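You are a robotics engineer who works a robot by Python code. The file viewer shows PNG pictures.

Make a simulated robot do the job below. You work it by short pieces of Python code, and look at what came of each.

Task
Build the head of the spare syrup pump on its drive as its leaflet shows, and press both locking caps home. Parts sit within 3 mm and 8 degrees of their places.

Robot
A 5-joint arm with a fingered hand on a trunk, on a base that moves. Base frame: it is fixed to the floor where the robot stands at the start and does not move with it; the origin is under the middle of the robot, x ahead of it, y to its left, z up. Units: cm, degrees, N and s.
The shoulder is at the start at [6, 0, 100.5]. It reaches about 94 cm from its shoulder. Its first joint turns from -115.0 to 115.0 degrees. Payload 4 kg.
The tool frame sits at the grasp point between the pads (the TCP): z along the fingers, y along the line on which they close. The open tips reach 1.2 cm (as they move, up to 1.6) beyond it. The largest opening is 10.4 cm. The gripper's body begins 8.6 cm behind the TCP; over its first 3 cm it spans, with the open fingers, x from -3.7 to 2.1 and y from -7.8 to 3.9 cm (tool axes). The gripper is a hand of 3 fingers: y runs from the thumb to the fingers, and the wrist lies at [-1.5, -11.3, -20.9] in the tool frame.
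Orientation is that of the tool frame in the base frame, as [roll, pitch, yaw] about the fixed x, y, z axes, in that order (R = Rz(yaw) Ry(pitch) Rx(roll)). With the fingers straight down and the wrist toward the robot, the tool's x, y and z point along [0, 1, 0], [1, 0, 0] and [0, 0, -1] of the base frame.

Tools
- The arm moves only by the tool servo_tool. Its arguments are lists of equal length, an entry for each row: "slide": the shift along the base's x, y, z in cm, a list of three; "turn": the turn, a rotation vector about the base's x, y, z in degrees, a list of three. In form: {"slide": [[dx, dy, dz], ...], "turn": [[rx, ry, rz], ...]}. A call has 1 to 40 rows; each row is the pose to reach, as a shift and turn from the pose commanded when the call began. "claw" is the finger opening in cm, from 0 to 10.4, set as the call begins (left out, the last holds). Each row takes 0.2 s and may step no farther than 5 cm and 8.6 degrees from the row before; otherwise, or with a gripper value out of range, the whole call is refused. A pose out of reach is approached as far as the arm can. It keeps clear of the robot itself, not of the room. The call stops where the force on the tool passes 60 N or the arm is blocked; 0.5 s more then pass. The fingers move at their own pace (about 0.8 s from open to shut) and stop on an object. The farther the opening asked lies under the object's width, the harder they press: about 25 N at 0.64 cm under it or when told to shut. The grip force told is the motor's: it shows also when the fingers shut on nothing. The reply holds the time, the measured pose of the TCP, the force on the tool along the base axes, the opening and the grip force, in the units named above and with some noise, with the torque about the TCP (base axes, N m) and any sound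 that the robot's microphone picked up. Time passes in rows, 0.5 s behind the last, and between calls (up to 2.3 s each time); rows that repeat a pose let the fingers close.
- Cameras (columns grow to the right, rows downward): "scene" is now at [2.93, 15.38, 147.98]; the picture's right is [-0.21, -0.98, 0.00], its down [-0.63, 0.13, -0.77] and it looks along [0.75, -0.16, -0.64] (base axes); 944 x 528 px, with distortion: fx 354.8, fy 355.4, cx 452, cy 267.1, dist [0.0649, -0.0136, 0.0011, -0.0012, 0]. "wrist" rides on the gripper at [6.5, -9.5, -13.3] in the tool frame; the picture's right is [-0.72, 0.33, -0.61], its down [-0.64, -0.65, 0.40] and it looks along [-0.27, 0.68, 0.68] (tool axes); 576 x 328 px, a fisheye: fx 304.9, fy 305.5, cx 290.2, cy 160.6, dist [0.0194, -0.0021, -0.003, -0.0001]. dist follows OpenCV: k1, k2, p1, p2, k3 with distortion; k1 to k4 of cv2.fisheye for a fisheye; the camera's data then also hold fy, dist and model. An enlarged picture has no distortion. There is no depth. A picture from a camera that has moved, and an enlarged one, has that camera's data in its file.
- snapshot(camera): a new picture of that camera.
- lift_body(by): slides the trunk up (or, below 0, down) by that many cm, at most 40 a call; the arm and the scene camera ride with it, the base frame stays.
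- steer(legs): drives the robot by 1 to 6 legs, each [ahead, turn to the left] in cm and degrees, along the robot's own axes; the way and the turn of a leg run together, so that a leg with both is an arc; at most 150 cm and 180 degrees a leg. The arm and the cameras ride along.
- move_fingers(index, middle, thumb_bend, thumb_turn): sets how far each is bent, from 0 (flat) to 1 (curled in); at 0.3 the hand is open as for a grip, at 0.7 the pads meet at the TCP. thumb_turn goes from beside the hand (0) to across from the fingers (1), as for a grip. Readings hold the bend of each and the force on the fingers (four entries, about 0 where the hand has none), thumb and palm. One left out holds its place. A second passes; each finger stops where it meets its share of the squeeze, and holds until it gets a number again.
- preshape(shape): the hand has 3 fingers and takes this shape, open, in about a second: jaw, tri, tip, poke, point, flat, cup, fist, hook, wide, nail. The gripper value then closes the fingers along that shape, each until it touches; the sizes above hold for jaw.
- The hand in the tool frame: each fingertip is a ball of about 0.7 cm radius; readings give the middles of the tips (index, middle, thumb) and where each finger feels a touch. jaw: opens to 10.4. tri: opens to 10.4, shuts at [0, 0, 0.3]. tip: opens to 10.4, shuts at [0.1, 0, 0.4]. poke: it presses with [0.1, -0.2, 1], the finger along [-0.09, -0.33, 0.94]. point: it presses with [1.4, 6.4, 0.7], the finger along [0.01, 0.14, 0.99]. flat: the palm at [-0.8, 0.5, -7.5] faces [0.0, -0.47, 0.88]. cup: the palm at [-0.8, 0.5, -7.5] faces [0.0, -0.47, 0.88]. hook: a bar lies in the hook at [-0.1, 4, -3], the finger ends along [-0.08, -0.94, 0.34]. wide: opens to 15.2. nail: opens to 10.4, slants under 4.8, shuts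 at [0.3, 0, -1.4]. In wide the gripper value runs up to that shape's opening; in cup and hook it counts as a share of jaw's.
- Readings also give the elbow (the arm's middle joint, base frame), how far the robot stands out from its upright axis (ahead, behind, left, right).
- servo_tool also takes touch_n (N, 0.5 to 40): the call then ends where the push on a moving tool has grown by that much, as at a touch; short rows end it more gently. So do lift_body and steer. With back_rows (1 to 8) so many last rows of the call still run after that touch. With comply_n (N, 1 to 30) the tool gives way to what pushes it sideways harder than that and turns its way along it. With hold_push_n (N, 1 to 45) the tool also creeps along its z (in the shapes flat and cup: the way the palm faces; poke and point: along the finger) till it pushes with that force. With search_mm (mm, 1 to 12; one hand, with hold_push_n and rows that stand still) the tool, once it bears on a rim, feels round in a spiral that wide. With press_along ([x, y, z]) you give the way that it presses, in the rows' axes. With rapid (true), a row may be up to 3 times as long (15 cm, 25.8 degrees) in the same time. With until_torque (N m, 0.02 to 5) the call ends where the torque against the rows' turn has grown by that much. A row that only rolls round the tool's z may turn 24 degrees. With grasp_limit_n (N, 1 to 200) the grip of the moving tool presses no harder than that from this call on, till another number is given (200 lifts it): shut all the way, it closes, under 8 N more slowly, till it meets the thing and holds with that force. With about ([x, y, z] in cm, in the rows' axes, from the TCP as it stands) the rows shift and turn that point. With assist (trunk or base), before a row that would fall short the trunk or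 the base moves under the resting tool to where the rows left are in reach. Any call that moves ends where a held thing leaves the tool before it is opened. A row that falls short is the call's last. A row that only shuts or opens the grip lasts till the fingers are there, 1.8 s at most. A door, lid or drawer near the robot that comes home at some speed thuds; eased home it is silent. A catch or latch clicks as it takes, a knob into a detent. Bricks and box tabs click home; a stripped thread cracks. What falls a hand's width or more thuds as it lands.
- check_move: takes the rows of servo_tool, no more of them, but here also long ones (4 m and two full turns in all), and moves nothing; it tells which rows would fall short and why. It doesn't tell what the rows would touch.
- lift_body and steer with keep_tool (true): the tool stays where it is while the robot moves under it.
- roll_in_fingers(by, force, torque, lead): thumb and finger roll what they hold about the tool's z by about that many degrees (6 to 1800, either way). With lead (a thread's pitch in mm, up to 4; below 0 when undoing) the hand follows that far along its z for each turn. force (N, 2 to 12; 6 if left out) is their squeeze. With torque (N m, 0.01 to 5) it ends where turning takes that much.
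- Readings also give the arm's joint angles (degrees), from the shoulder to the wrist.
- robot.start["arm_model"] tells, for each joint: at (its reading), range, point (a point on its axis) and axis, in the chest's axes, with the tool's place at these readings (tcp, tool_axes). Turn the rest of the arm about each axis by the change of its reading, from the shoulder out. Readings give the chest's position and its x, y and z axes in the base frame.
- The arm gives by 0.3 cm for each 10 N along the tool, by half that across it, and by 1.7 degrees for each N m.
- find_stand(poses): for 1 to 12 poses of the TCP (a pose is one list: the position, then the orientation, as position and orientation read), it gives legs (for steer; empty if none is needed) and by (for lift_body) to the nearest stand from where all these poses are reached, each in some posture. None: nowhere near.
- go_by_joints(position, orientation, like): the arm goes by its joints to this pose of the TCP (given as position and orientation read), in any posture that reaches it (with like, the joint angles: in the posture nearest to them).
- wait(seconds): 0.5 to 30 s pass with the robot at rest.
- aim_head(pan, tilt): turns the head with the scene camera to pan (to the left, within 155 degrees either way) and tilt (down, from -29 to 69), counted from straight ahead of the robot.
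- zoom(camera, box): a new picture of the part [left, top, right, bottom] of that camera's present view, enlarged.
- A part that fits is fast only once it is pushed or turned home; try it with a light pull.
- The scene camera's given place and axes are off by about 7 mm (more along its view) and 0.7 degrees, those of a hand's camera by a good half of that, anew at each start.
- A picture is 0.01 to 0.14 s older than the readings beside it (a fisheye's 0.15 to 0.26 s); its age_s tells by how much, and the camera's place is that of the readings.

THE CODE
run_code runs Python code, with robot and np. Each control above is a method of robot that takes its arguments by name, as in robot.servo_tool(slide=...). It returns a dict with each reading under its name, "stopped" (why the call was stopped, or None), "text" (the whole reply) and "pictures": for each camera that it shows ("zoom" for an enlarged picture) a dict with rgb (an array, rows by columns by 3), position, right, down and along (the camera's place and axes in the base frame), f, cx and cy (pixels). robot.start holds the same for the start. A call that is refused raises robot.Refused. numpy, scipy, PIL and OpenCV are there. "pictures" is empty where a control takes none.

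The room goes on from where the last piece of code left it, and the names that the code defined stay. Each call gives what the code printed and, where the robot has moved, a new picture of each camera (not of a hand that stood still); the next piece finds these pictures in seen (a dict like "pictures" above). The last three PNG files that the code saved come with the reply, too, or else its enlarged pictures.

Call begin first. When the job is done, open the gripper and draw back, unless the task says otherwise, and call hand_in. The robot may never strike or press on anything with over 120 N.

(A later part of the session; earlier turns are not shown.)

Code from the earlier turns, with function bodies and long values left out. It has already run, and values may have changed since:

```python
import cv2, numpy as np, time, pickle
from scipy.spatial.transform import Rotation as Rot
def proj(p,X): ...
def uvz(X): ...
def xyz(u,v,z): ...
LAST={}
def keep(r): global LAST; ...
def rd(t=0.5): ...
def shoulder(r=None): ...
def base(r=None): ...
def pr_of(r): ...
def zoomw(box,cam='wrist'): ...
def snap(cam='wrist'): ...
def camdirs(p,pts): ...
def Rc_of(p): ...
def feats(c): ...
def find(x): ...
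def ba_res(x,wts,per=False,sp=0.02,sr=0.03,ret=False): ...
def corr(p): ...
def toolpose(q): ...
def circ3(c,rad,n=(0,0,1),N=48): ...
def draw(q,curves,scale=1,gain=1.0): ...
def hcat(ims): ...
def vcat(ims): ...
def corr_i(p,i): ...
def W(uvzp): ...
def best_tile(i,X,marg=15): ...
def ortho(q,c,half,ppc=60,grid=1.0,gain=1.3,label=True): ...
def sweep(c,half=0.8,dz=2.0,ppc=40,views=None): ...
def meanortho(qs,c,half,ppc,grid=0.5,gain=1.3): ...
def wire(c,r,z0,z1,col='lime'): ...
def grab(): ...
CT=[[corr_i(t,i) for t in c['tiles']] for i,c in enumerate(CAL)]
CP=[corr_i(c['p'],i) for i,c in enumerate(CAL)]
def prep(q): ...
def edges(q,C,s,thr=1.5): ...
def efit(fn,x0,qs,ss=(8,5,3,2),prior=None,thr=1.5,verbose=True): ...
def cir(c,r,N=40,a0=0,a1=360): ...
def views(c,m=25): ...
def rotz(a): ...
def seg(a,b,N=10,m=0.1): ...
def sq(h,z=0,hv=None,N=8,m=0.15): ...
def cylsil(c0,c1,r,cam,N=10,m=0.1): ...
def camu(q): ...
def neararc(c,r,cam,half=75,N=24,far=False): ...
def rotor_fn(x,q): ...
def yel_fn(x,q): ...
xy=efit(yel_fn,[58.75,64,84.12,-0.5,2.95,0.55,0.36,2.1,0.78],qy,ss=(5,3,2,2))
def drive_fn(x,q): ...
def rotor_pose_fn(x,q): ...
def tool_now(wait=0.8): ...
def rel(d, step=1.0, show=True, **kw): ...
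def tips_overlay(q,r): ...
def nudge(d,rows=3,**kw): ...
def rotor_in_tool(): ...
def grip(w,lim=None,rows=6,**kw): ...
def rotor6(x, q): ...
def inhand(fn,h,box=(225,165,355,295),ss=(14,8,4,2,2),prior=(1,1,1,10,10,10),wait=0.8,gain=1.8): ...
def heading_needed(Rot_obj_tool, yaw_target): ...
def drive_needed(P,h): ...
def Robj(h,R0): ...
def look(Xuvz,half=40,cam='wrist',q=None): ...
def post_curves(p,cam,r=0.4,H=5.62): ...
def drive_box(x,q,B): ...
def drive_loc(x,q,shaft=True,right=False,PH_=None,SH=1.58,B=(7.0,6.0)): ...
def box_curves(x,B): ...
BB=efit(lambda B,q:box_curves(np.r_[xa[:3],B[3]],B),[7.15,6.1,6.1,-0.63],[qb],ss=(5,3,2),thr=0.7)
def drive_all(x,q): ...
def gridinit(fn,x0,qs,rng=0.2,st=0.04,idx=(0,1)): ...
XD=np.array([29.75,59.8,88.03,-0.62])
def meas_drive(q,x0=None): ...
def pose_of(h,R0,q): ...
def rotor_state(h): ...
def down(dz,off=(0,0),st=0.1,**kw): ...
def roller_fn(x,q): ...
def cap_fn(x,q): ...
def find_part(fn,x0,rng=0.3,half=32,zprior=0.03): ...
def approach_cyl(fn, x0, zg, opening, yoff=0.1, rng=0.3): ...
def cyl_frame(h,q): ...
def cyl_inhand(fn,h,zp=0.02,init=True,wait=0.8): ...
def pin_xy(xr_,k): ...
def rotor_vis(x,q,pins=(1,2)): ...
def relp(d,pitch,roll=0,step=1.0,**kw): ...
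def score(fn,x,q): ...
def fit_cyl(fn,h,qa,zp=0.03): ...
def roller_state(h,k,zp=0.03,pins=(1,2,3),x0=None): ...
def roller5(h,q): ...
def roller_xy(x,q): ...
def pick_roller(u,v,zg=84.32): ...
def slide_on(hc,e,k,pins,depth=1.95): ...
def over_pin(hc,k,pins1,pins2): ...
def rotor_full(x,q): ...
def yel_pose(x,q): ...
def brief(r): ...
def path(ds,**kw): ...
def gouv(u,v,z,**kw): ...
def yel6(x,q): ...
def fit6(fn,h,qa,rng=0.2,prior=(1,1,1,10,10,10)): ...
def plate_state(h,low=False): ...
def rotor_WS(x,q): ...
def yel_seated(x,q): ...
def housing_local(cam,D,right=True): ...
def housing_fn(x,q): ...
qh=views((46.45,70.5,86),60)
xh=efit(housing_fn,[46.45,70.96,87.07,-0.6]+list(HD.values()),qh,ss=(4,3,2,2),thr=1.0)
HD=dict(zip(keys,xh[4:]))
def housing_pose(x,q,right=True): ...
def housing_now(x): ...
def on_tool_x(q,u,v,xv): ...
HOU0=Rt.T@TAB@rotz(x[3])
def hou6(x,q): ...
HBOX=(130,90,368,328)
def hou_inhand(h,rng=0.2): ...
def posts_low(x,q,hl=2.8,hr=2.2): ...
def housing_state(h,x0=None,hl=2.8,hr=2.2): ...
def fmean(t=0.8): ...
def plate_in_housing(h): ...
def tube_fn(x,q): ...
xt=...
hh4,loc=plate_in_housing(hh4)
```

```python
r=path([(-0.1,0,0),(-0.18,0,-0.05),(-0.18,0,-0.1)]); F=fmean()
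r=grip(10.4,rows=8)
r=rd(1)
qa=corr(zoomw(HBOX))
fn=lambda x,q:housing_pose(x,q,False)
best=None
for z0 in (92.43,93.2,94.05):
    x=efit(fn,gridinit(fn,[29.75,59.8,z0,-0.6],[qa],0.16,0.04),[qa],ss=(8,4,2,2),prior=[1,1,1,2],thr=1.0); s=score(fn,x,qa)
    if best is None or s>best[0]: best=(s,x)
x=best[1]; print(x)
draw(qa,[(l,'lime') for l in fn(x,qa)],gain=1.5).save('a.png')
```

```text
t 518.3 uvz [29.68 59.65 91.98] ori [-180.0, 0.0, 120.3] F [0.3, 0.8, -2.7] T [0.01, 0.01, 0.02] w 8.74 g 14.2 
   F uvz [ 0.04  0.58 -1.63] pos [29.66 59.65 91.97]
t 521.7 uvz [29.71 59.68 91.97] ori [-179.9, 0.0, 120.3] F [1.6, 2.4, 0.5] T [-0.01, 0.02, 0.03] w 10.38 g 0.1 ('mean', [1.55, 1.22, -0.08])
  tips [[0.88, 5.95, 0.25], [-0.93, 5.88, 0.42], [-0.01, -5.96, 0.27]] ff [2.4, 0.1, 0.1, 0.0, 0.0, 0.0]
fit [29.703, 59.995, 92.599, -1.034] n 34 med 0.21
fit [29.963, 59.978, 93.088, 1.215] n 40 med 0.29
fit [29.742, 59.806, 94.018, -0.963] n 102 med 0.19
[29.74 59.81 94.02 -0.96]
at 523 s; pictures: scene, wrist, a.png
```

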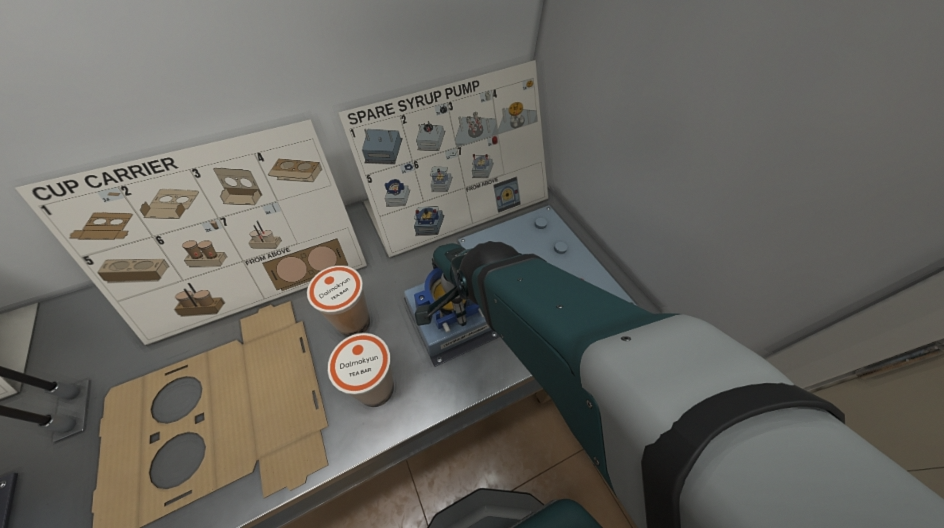

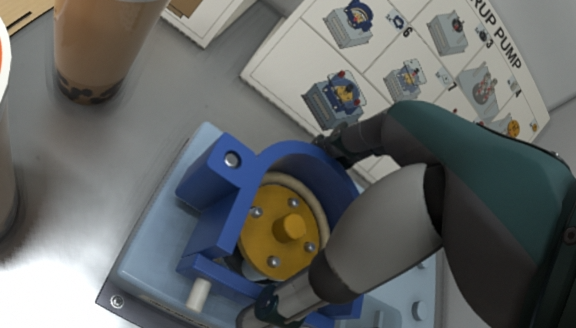

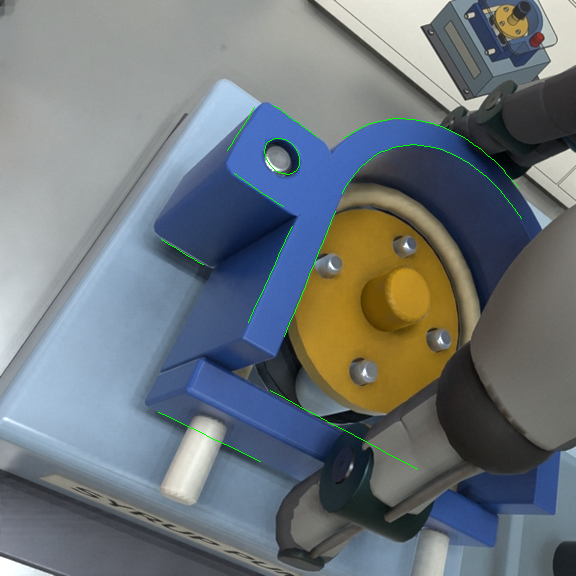

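```python
r=path([(0.02,0.2,0),(0.03,0.22,0.3),(0.03,0.22,0.8),(0.03,0.22,1.4),(0.03,0.22,2.0),(0.03,0.22,3.0),(0.03,0.22,4.0),(0.03,0.22,5),(0.03,0.22,6)],touch_n=6)
r,q,Pt,Rt=tool_now()
qa=look((29.0,59.3,92),105,q=q)
def hou_free(x,q):
    R=Rot.from_rotvec(np.radians([x[4],x[5],0])).as_matrix()@rotz(x[3]); c=np.array(x[:3])
    return [W(l@R.T+c) for l in housing_local(None,HD,False)]
def housing_z(qa,zs=(92.43,93.2,94.0)):
    best=None
    for z0 in zs:
        x=efit(hou_free,gridinit(hou_free,[29.75,59.8,z0,-0.6,0,0],[qa],0.16,0.04),[qa],ss=(8,4,2,2),prior=[1,1,1,2,3,3],thr=1.0,verbose=False); s=score(hou_free,x,qa)
        if best is None or s>best[0]: best=(s,x)
    print('housing',best[1]); return best[1]
x=housing_z(qa)
qb=look((29.7,59.8,91),55,q=q)
hcat([draw(qa,[(l,'lime') for l in hou_free(x,qa)],gain=1.5),draw(qb,[],gain=1.6)]).save('a.png')
```

```text
t 525.8 uvz [29.73 60.01 97.95] ori [-180.0, 0.0, 120.3] F [-0.7, -1.0, -0.9] T [-0.01, 0.03, -0.01] w 10.19 g 0.0 
housing [29.69 59.7  93.92 -0.53  0.26  1.75]
at 527 s; pictures: scene, wrist, a.png
```

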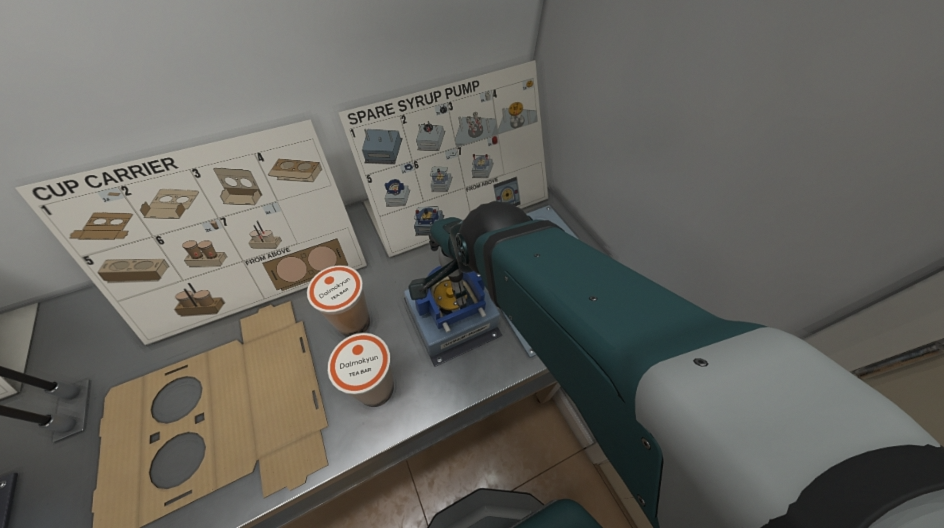

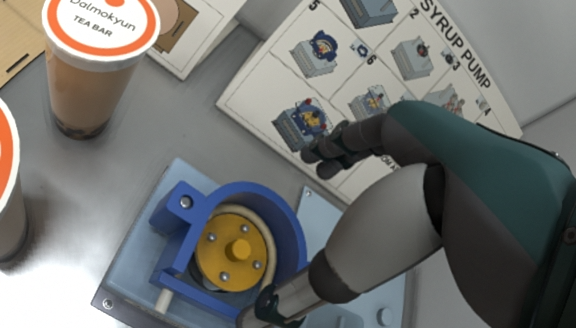

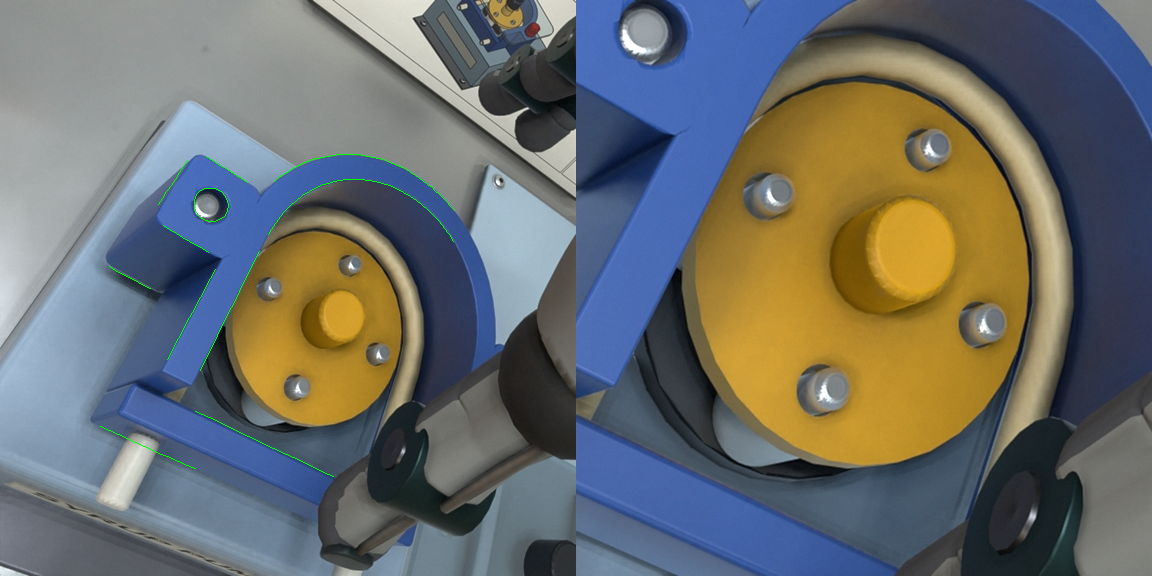

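```python
r=gouv(30,60,101)
r=gouv(43,66,101,pitch=-12)
r,q,Pt,Rt=tool_now(1.2)
qa=look((29.5,59.3,91.5),75,q=q); qb=look((27,60,91),30,q=q)
hcat([draw(qa,[],gain=1.6),draw(qb,[],gain=1.8)]).save('a.png'); print(camu(q))
```

```text
t 527.9 uvz [ 29.99  59.89 101.  ] ori [-179.8, -0.1, 119.8] F [0.2, 0.6, 0.3] T [0.04, 0.02, -0.01] w 10.19 g 0.0 
t 530.1 uvz [ 42.91  66.14 101.15] ori [-168.0, 0.0, 109.0] F [0.2, 0.2, -1.2] T [0.0, -0.01, 0.01] w 10.19 g 0.0 
[ 34.23  62.26 115.82]
at 531 s; pictures: scene, wrist, a.png
```

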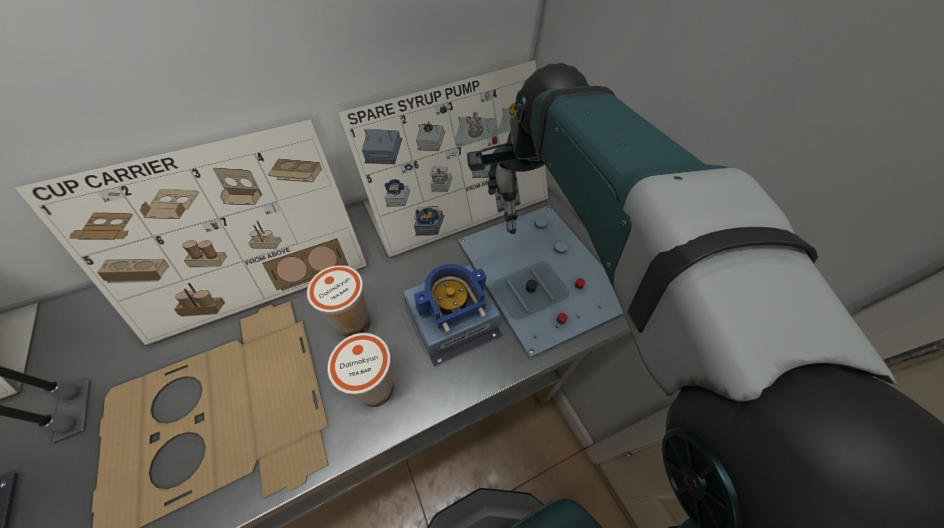

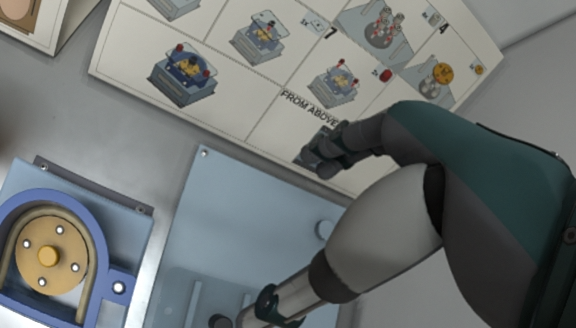

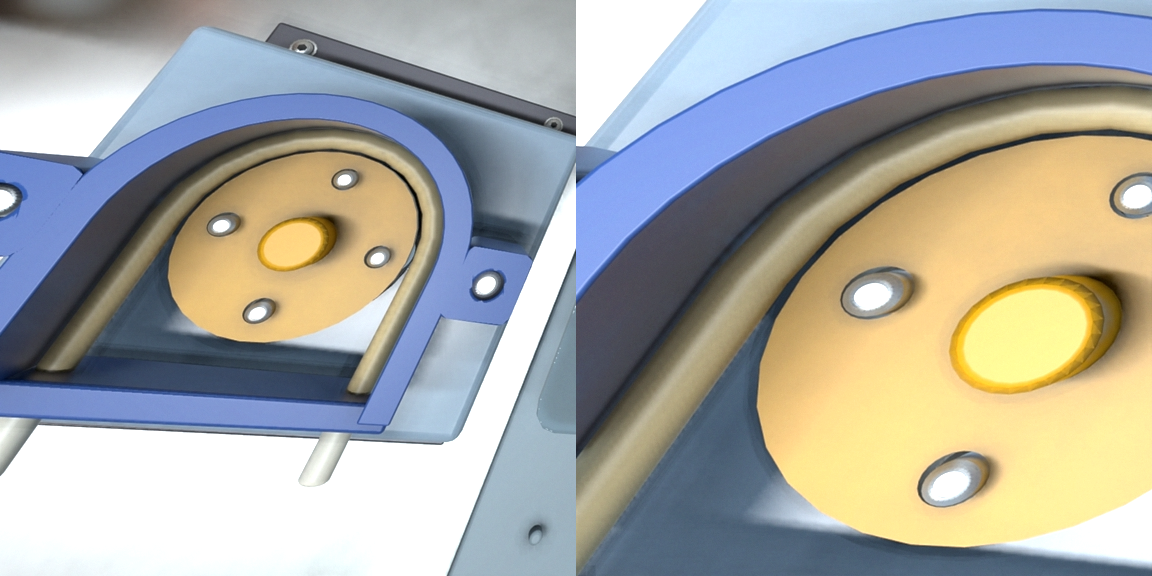

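```python
r=gouv(38,66,99,pitch=-15)
r,q,Pt,Rt=tool_now(1.2); print(camu(q))
qa=look((29.7,59.8,91),52,q=q)
o=ortho(qa,(29.7,59.8,91.0),4.3,110,grid=0,gain=1.1)
def pl(x,q): return [W(cir(x[:3],x[3],60))]
xp=efit(pl,gridinit(pl,[29.65,59.8,91.0,2.935],[qa],0.2,0.03),[qa],ss=(5,3,2),prior=[1,1,0.001,1])
qw=look((29.7,59.3,92),110,q=q)
hcat([o,draw(qw,[],gain=1.2)]).save('a.png')
```

```text
t 532.8 uvz [37.89 65.84 99.09] ori [-165.1, 0.0, 113.0] F [0.4, -0.1, -0.7] T [0.04, 0.0, -0.02] w 10.19 g 0.0 
[ 29.73  62.1  114.08]
fit [29.679, 59.796, 91.0, 2.925] n 50 med 0.13
at 534 s; pictures: scene, wrist, a.png
```

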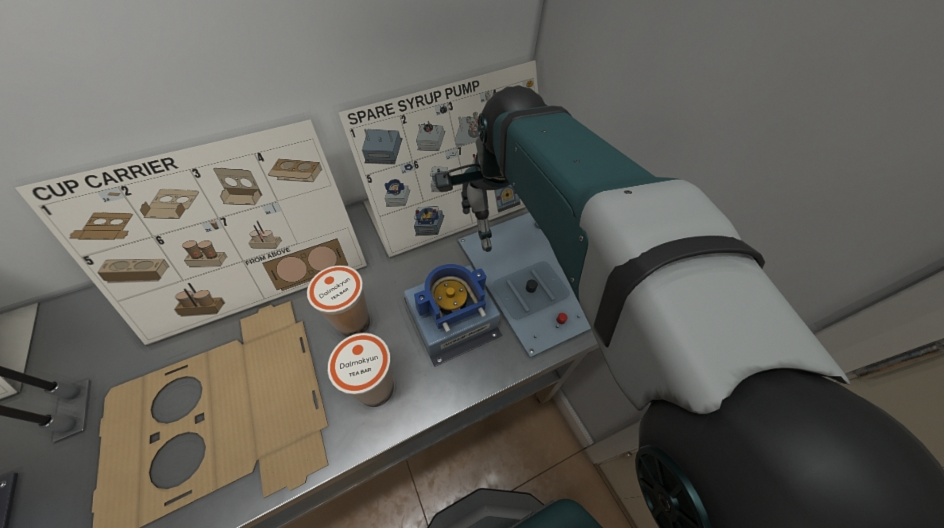

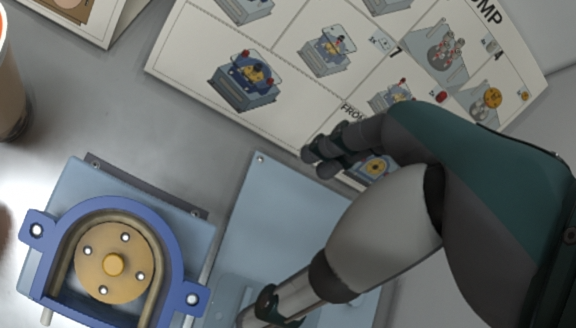

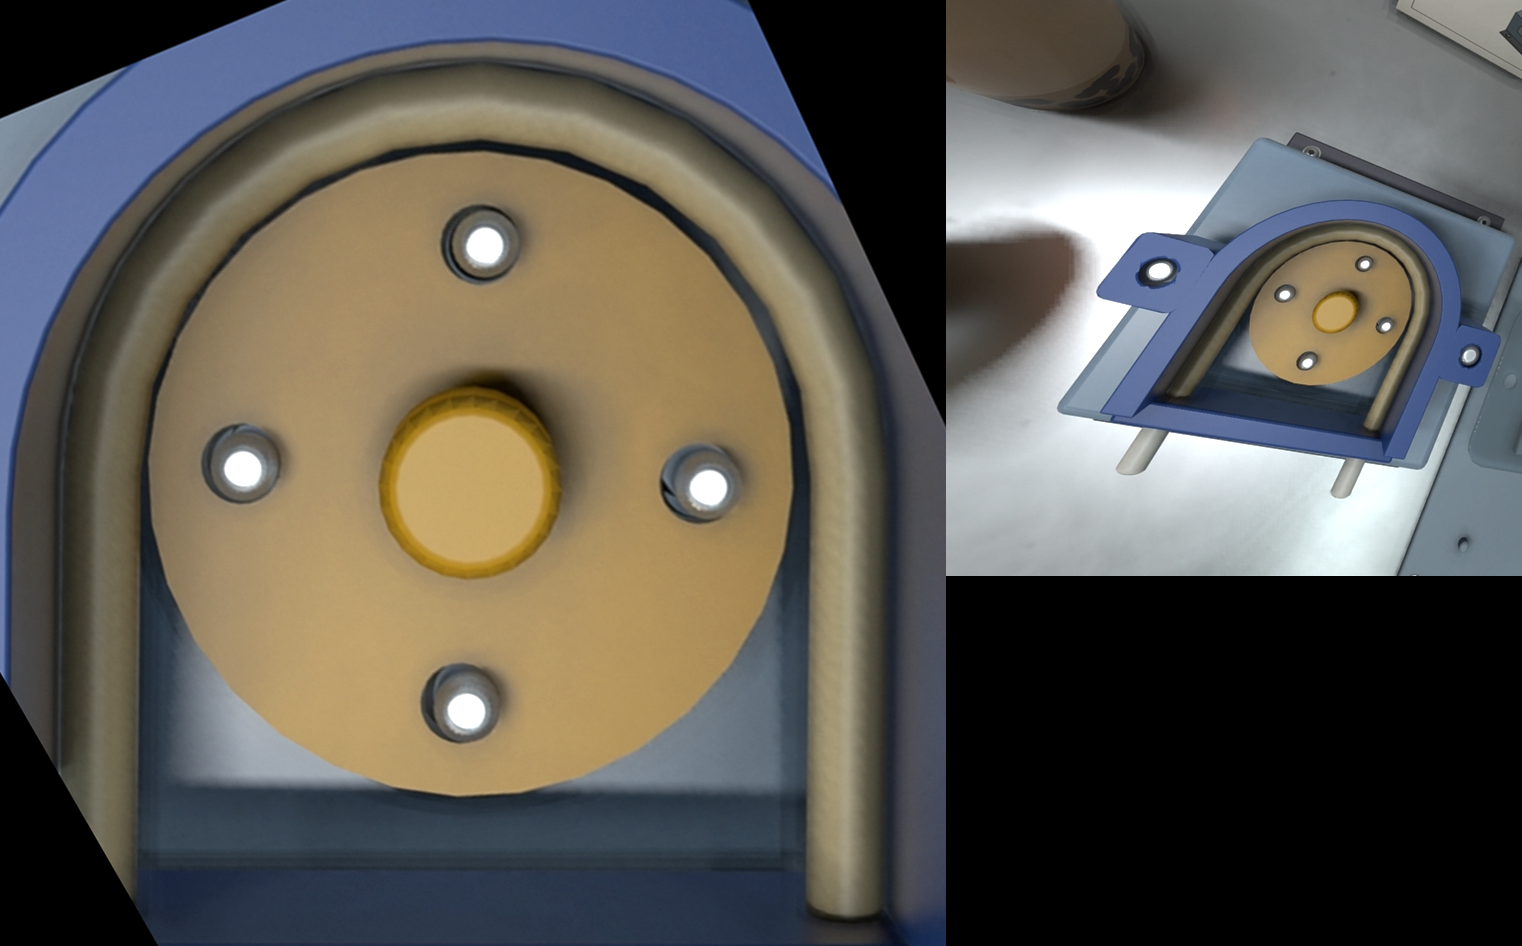

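```python
r=gouv(32,60,102)
r=keep(robot.preshape(shape='poke')); r=rd(1); print(r['fingertips'],r['bend'])
r=gouv(29.7,59.9,98.5)
r,q,Pt,Rt=tool_now(); print(r['fingertips'])
qa=corr(zoomw((190,130,388,328)))
draw(qa,tips_overlay(qa,r),gain=1.6).save('a.png')
```

```text
t 535.7 uvz [ 32.35  59.78 101.86] ori [179.9, 0.1, 117.7] F [0.3, 0.3, -1.2] T [-0.03, 0.02, 0.04] w 10.19 g 0.1 
[[0.25, 0.08, 0.29], [-0.96, -0.35, -4.67], [0.62, -0.25, -4.14]] [0.71, 0.93, 1.0, 1.0]
t 539.6 uvz [29.83 59.76 98.41] ori [180.0, 0.3, 120.5] F [0.5, -0.6, 0.6] T [0.0, -0.04, 0.0] w 0.03 g 0.0 
[[0.25, 0.08, 0.29], [-0.96, -0.35, -4.67], [0.62, -0.25, -4.14]]
at 540 s; pictures: scene, wrist, a.png
```

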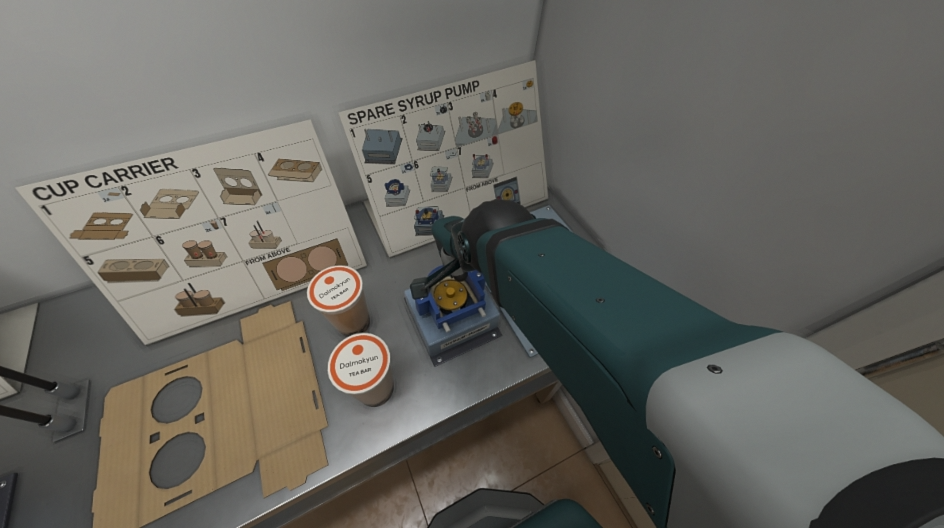

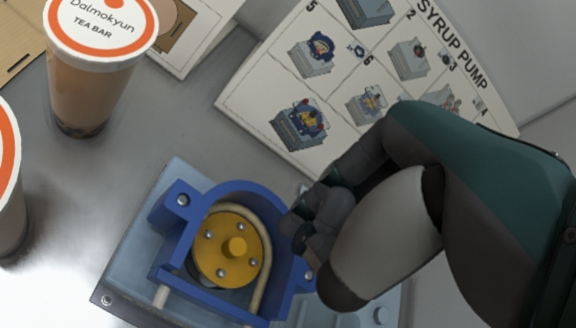

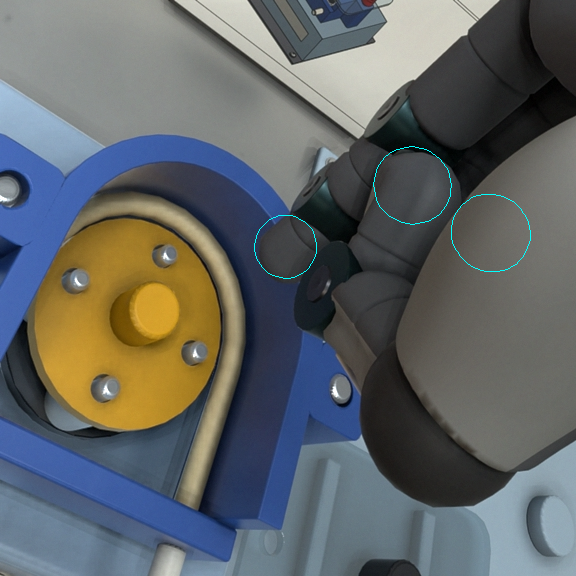

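```python
tgt=xyz(29.62,59.85,94.2)-Rt@np.array([0.2,0.0,0]); d=uvz(tgt-Pt)
r=rel(d,step=0.8,touch_n=3)
r=down(1.5,st=0.06,touch_n=2.5); F=fmean(); print(LAST.get('touch'),LAST['finger forces'])
qa=corr(zoomw((190,130,388,328))); o1=draw(qa,[],gain=1.6)
r=path([(0.04*i,-0.022*i,0) for i in range(1,8)]); F=fmean(); 
qa=corr(zoomw((190,130,388,328))); o2=draw(qa,[],gain=1.6)
hcat([o1,o2]).save('a.png')
```

```text
t 542.5 uvz [29.58 60.14 94.17] ori [-179.9, -0.2, 120.2] F [-0.6, 1.0, -0.5] T [0.0, 0.0, 0.0] w 0.03 g 0.1 
t 547.8 uvz [29.52 60.14 93.08] ori [-179.9, -0.2, 120.2] F [0.0, 0.9, 1.1] T [0.01, -0.01, 0.01] w 0.03 g 0.2 
   !! ["stopped in row 24: the force on the tool changed by as much as was asked; the commanded pose now lies on the row's line, as far along as the tool got"]
   F uvz [-0.04  0.29  0.71] pos [29.53 60.13 93.06]
[[0.28, 0.19, 0.87], None, None] [0.6, 0.1, 0.1, 0.0, 0.0, 0.0]
t 550.5 uvz [29.82 59.84 93.13] ori [180.0, -0.1, 120.0] F [-0.2, 1.2, 2.6] T [0.02, 0.0, -0.01] w 0.03 g 0.2 
   F uvz [0.28 0.44 1.62] pos [29.66 59.9  93.09]
at 551 s; pictures: scene, wrist, a.png
```

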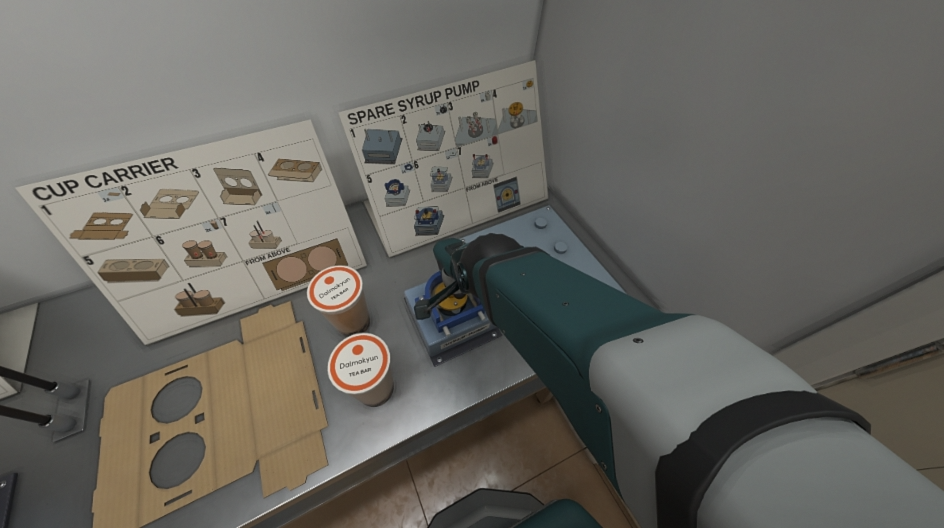

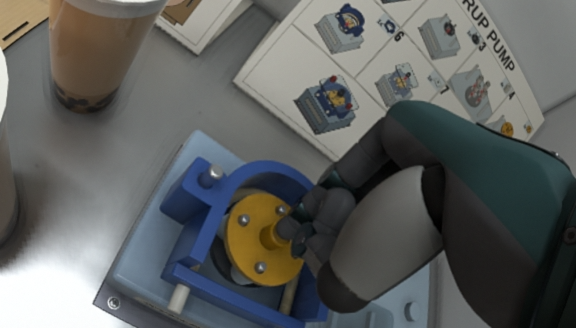

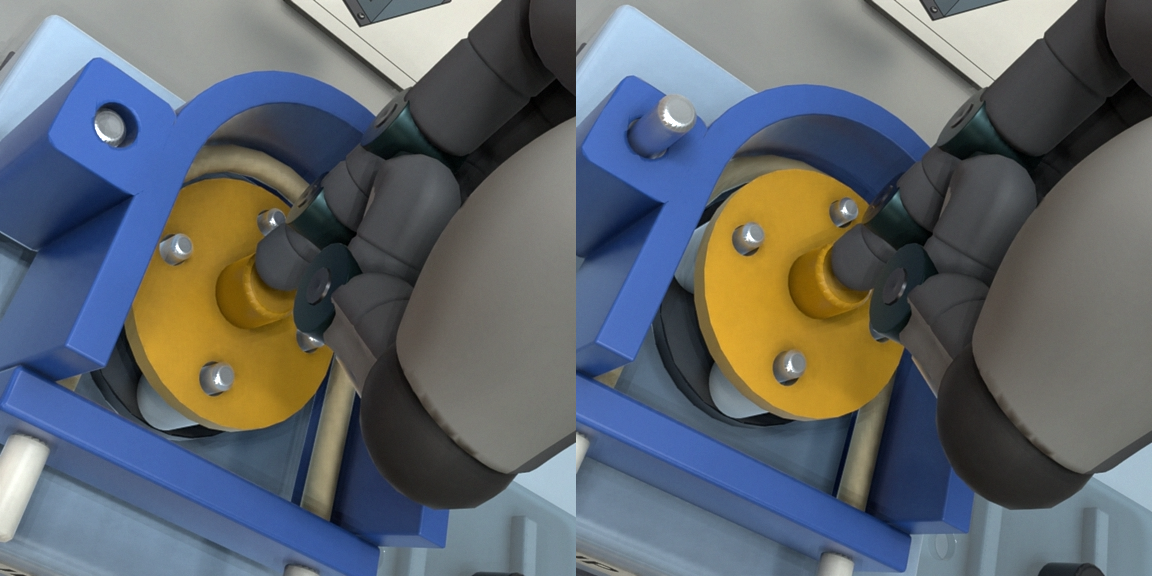

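```python
r=rel((0,0,5.5),step=1.0)
r,q,Pt,Rt=tool_now()
qa=look((29.0,59.3,91),100,q=q)
x=housing_z(qa,(92.43,92.8))
def box_fn(x,q): return box_curves(x,BB)
xb_=efit(box_fn,gridinit(box_fn,XD,[qa],0.2,0.04),[qa],ss=(5,3,2),prior=[1,1,0.3,1],thr=0.7)
qe=look((23.6,59,89.5),45,q=q)
hcat([draw(qa,[(l,'lime') for l in hou_free(x,qa)],gain=1.5),draw(qe,[],gain=1.5)]).save('a.png')
```

```text
t 553.0 uvz [29.64 59.84 98.3 ] ori [-179.9, -0.1, 120.0] F [0.6, -0.1, -0.1] T [0.0, 0.0, 0.0] w 0.03 g 0.1 
housing [29.64 59.63 92.56 -0.9   0.4   0.67]
fit [29.788, 59.79, 87.964, -0.358] n 50 med 0.08
at 554 s; pictures: scene, wrist, a.png
```

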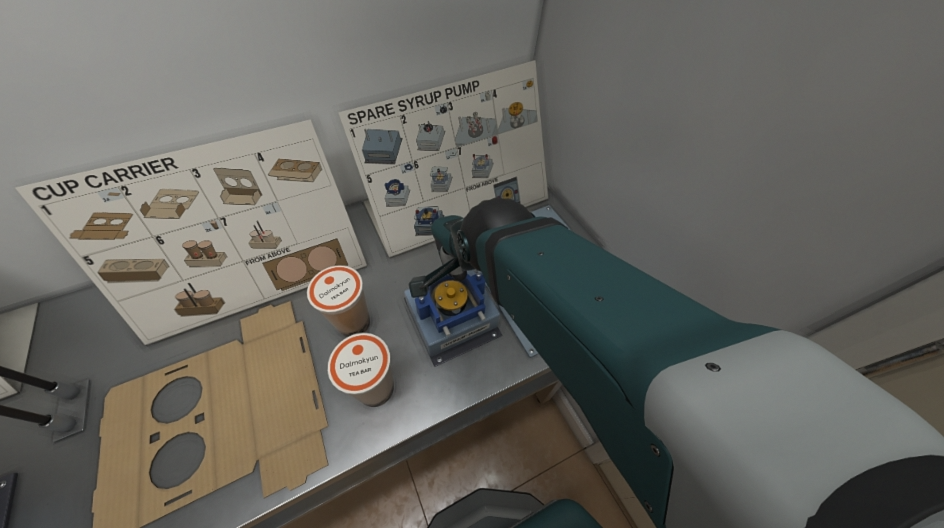

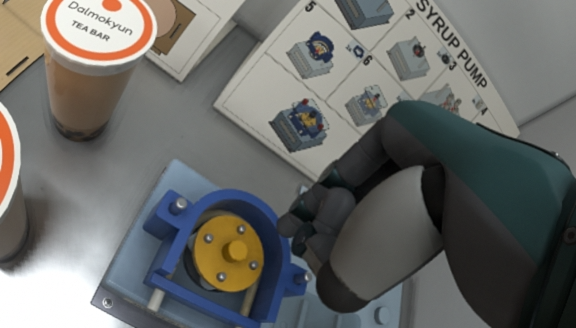

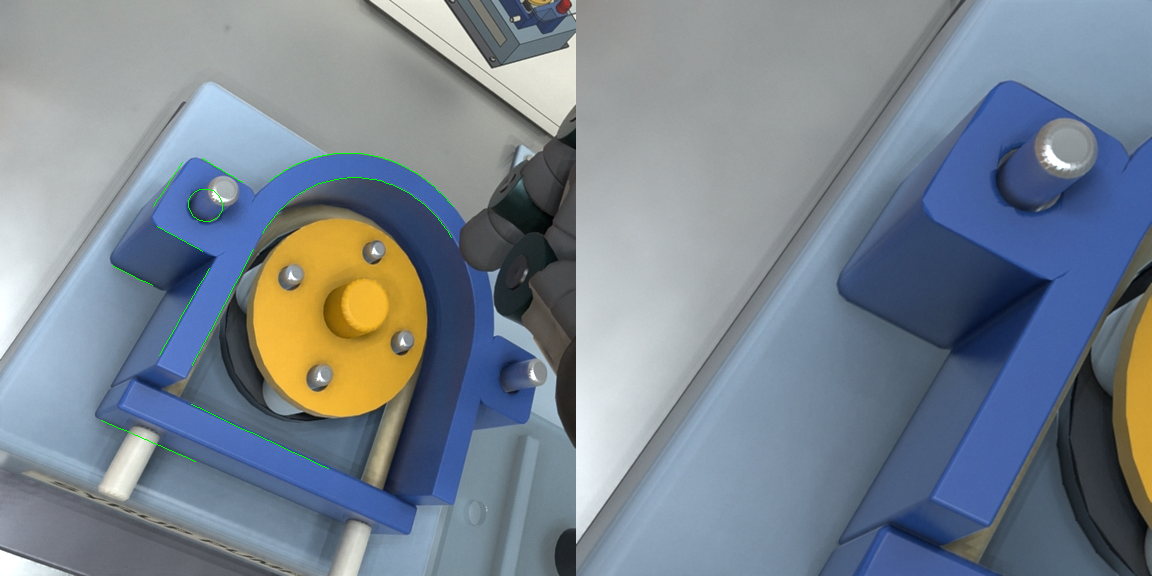

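```python
qa1=qa
r=gouv(35,56,97,pitch=40)
r,q,Pt,Rt=tool_now(1.2); print(camu(q))
qa2=look((29.7,58,90),105,q=q); qe=look((26,55,88.3),40,q=q); qe2=look((33,55,88.3),40,q=q)
def hou_free2(x,q):
    R=Rot.from_rotvec(np.radians([x[4],x[5],0])).as_matrix()@rotz(x[3]); c=np.array(x[:3]); L=housing_local(None,HD,True)
    L=[l for i,l in enumerate(L) if i not in (0,11)]+[seg((0,HD['bf'],-HD['H']),(4.4,HD['bf'],-HD['H']),12)]
    return [W(l@R.T+c) for l in L]
x2_=efit(hou_free2,gridinit(hou_free2,[29.73,59.75,92.42,-0.6,0,0],[qa2],0.16,0.04),[qa2],ss=(6,4,2,2),prior=[1,1,1,2,3,3],thr=1.0)
x3_=efit(hou_free2,x2_,[qa1,qa2],ss=(6,4,2,2),prior=[1,1,1,2,3,3],thr=1.0)
hcat([draw(qa2,[(l,'lime') for l in hou_free2(x2_,qa2)],gain=1.5),draw(qe,[],gain=1.8),draw(qe2,[],gain=1.8)]).save('a.png')
```

```text
t 557.1 uvz [35.37 56.19 97.09] ori [140.1, 0.3, 113.7] F [0.4, -0.5, -0.9] T [-0.02, 0.0, -0.02] w 0.03 g 0.0 
[ 24.7   42.75 101.25]
fit [29.747, 59.692, 92.657, -0.717, 0.229, 0.193] n 115 med 0.17
fit [29.715, 59.656, 92.687, -0.714, -0.103, 0.026] n 181 med 0.23
at 558 s; pictures: scene, wrist, a.png
```

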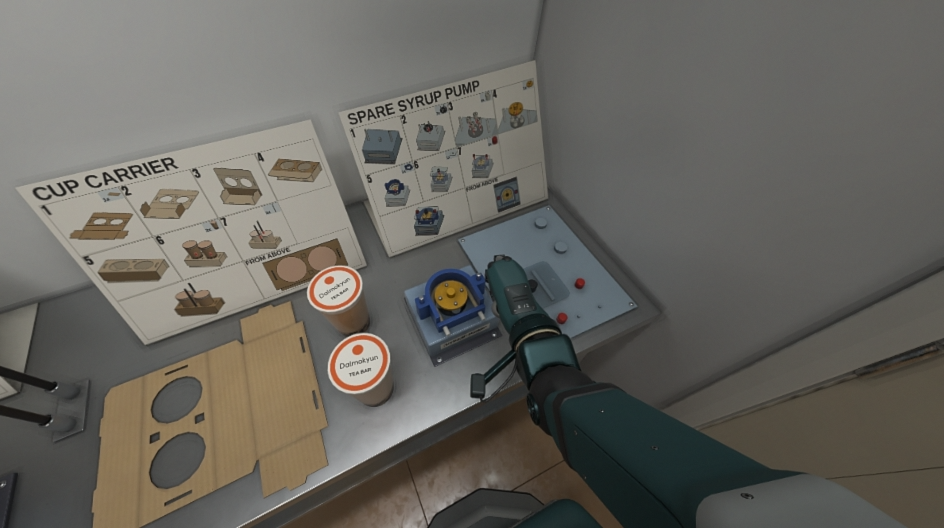

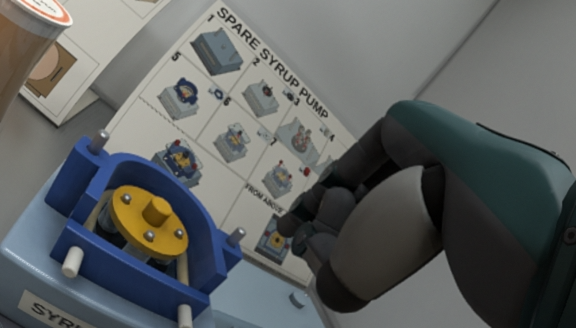

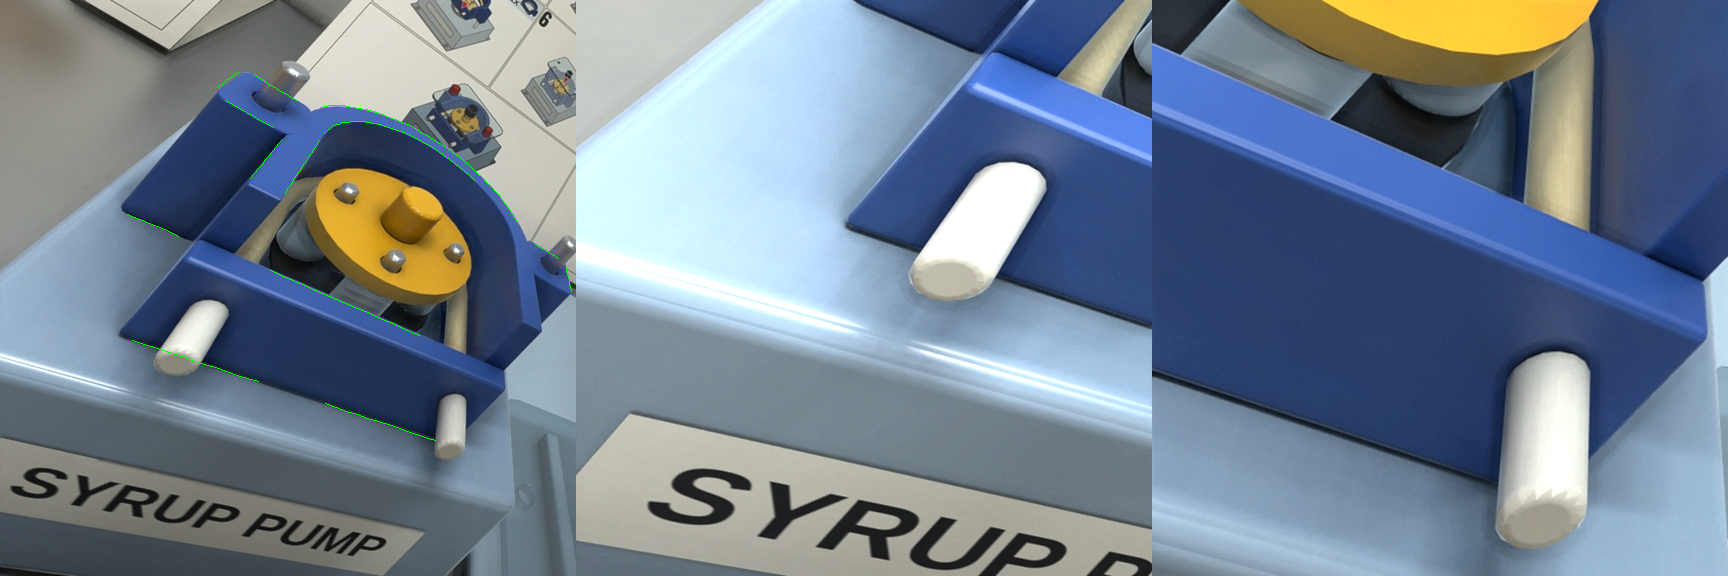

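```python
def yel_top(x,q):
    c=np.array(x[:3]); cam=camu(q); a=np.degrees(np.arctan2(cam[1]-c[1],cam[0]-c[0]))
    return [W(l) for l in (cir(c,xy[4],50,a-70,a+250),neararc(c,xy[8],cam),cir(c-[0,0,0.5],xy[4],20,a-50,a+60))]
for q_ in (qa1,qa2):
    xh_=efit(lambda x,q:hou_free2(np.r_[x,0,0],q),gridinit(lambda x,q:hou_free2(np.r_[x,0,0],q),x3_[:4],[q_],0.12,0.04),[q_],ss=(5,3,2,2),prior=[1,1,1,2],thr=1.0,verbose=False)
    xp=efit(yel_top,gridinit(yel_top,[29.77,59.7,91.1],[q_],0.2,0.04),[q_],ss=(6,4,2,2),prior=[1,1,1],thr=1.0,verbose=False)
    print('housing',xh_,'plate',xp,'diff',xh_[:3]-xp)
xp=efit(yel_top,xp,[qa1,qa2],ss=(6,4,2,2),prior=[1,1,1],thr=1.0); print(x3_[:3]-xp)
print('expected',4.40-(0.6+1.8+0.5))
```

```text
housing [29.66 59.7  92.48 -0.8 ] plate [29.64 59.62 91.03] diff [0.02 0.08 1.45]
housing [29.74 59.68 92.68 -0.9 ] plate [29.72 59.6  91.2 ] diff [0.02 0.08 1.48]
fit [29.697, 59.534, 91.241] n 90 med 0.17
[0.02 0.12 1.45]
expected 1.5000000000000004
at 558 s; pictures: none, as the robot has not moved
```

```python
outs=[]
for c,h,dz in [((41.2,57.7,83.8),0.7,0.6),((52.15,57.55,83.8),0.7,0.6),((46.67,57.63,85.5),1.2,0.2)]:
    z,s,qs=sweep(c,half=h,dz=dz,ppc=40); print(z,s,len(qs))
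    outs.append(meanortho(qs,(c[0],c[1],z),1.5,130,grid=0.5,gain=1.6))
o=meanortho([CP[i] for i in (0,4,6,7,9,11)],(46.7,57.6,83.8),(8,6.5),60,grid=1,gain=1.3)
vcat([hcat(outs),o]).save('a.png')
r=gouv(40,56,101)
r=keep(robot.preshape(shape='tri'))
r=brief(robot.steer(legs=[[12.5,0]])); print(base(),uvz(shoulder()))
r=gouv(46.7,57.6,93,claw=3.3)
```

```text
83.68000000000008 0.7871769913547786 14
83.8000000000001 0.7945803567510666 7
85.54000000000003 0.8598424748685815 11
t 561.1 uvz [ 39.82  55.77 101.08] ori [179.8, 0.0, 108.6] F [0.5, 0.5, 0.2] T [0.01, 0.0, -0.01] w 0.03 g 0.1 
t 563.5 uvz [ 52.85  55.7  101.17] ori [179.7, 0.0, 108.6] F [-0.8, -0.1, -0.4] T [-0.02, -0.01, -0.02] w 9.89 g 0.1 
[ 31.25   5.84 -53.  ] [ 37.25   5.93 100.54]
t 565.9 uvz [46.6  57.74 93.05] ori [180.0, -0.2, 115.6] F [-0.1, -0.1, 0.9] T [0.03, -0.01, 0.0] w 3.52 g 0.1
at 566 s; pictures: scene, wrist, a.png
```

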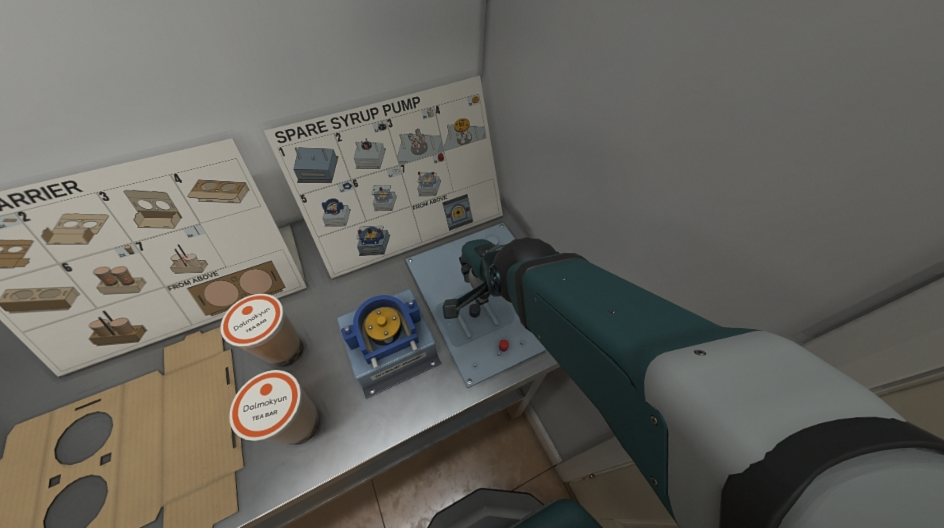

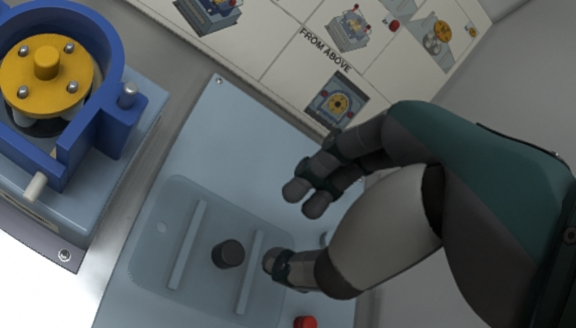

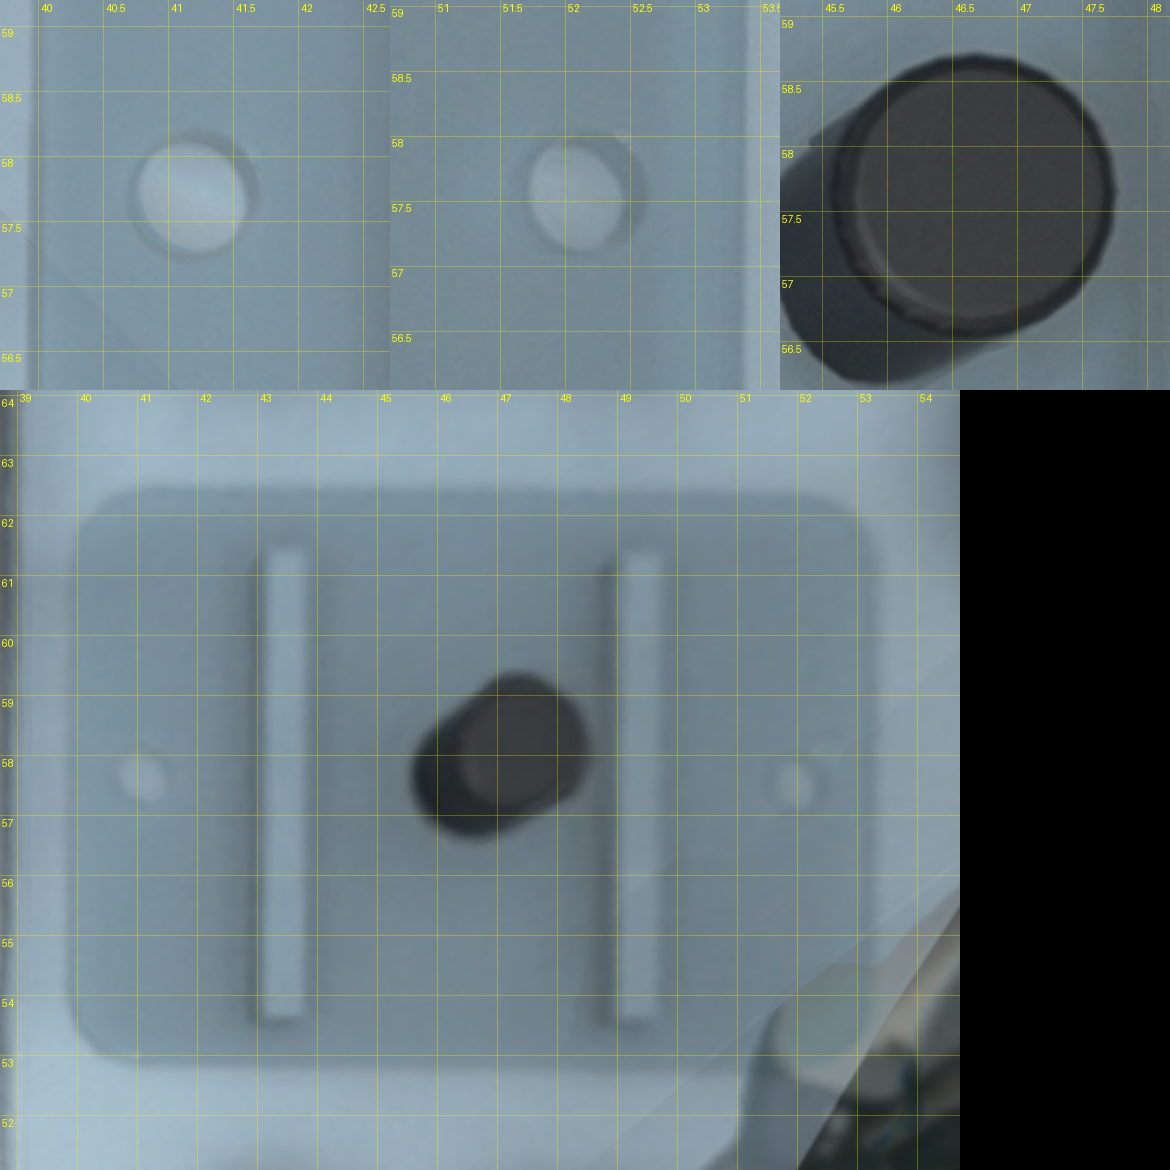

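```python
def cover_local(cam,P,right=True,knob=True):
    a,b,th,d,hr,kr,kh=P
    L=[seg((-a,-b+1.4,-th),(-a,b-1.4,-th),24,0.02),seg((-a+1.4,b,0),(a-1.4 if right else -1.5,b,0),20,0.02),seg((-a+1.4,-b,-th),(a-1.4 if right else -1.5,-b,-th),20,0.02),
       neararc((-d,0,0),hr,cam,65,14),neararc((-d,0,-th),hr,cam,65,14,far=True)]
    if right: L+=[seg((a,-b+1.4,0),(a,b-1.4,0),24,0.02),neararc((d,0,0),hr,cam,55,12),neararc((d,0,-th),hr,cam,55,12,far=True)]
    if knob:
        ac=np.degrees(np.arctan2(cam[1],cam[0]))
        L+=[cir((0,0,0.05),kr,14,ac-80,ac+(80 if right else 0))]
        s=cylsil((0,0,0.1),(0,0,kh-0.15),kr,cam,8); L+= s if right else [max(s,key=lambda l:l[0][1])]
        if right: L+=[neararc((0,0,kh-0.1),kr,cam,80,20,far=True)]
    return L
def cover_fn(x,q):
    Rz=rotz(x[3]); c=np.array(x[:3]); cam=Rz.T@(camu(q)-c); return [W(l@Rz.T+c) for l in cover_local(cam,x[4:])]
qc=[t for i in (0,4,6,7,9,11,15) for t in CT[i] if (lambda uv:(uv>-100).all() and (uv<676).all())(proj(t,W((45,57.6,83.9))))]; print(len(qc))
xc=efit(cover_fn,[46.67,57.62,83.92,-0.6,6.7,4.8,0.3,5.5,0.45,1.1,1.63],qc,ss=(5,3,2,2),thr=0.6)
CV=xc[4:]
r,q,Pt,Rt=tool_now(); qa=look((45,57.6,84),100,q=q)
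def cover_pose(x,q): return cover_fn(np.r_[x[:4],CV],q)
x=efit(cover_pose,gridinit(cover_pose,xc[:4],[qa],0.2,0.04),[qa],ss=(5,3,2,2),prior=[1,1,0.1,2],thr=0.6)
hcat([draw(qc[0],[(l,'lime') for l in cover_fn(xc,qc[0])],gain=1.6),draw(qa,[(l,'lime') for l in cover_pose(x,qa)],gain=1.6)]).save('a.png')
```

```text
14
fit [46.659, 57.62, 83.863, -0.628, 6.694, 4.806, 0.37, 5.481, 0.448, 1.076, 1.806] n 1294 med 0.12
fit [46.835, 57.58, 83.885, -0.648] n 141 med 0.1
at 567 s; pictures: scene, wrist, a.png
```

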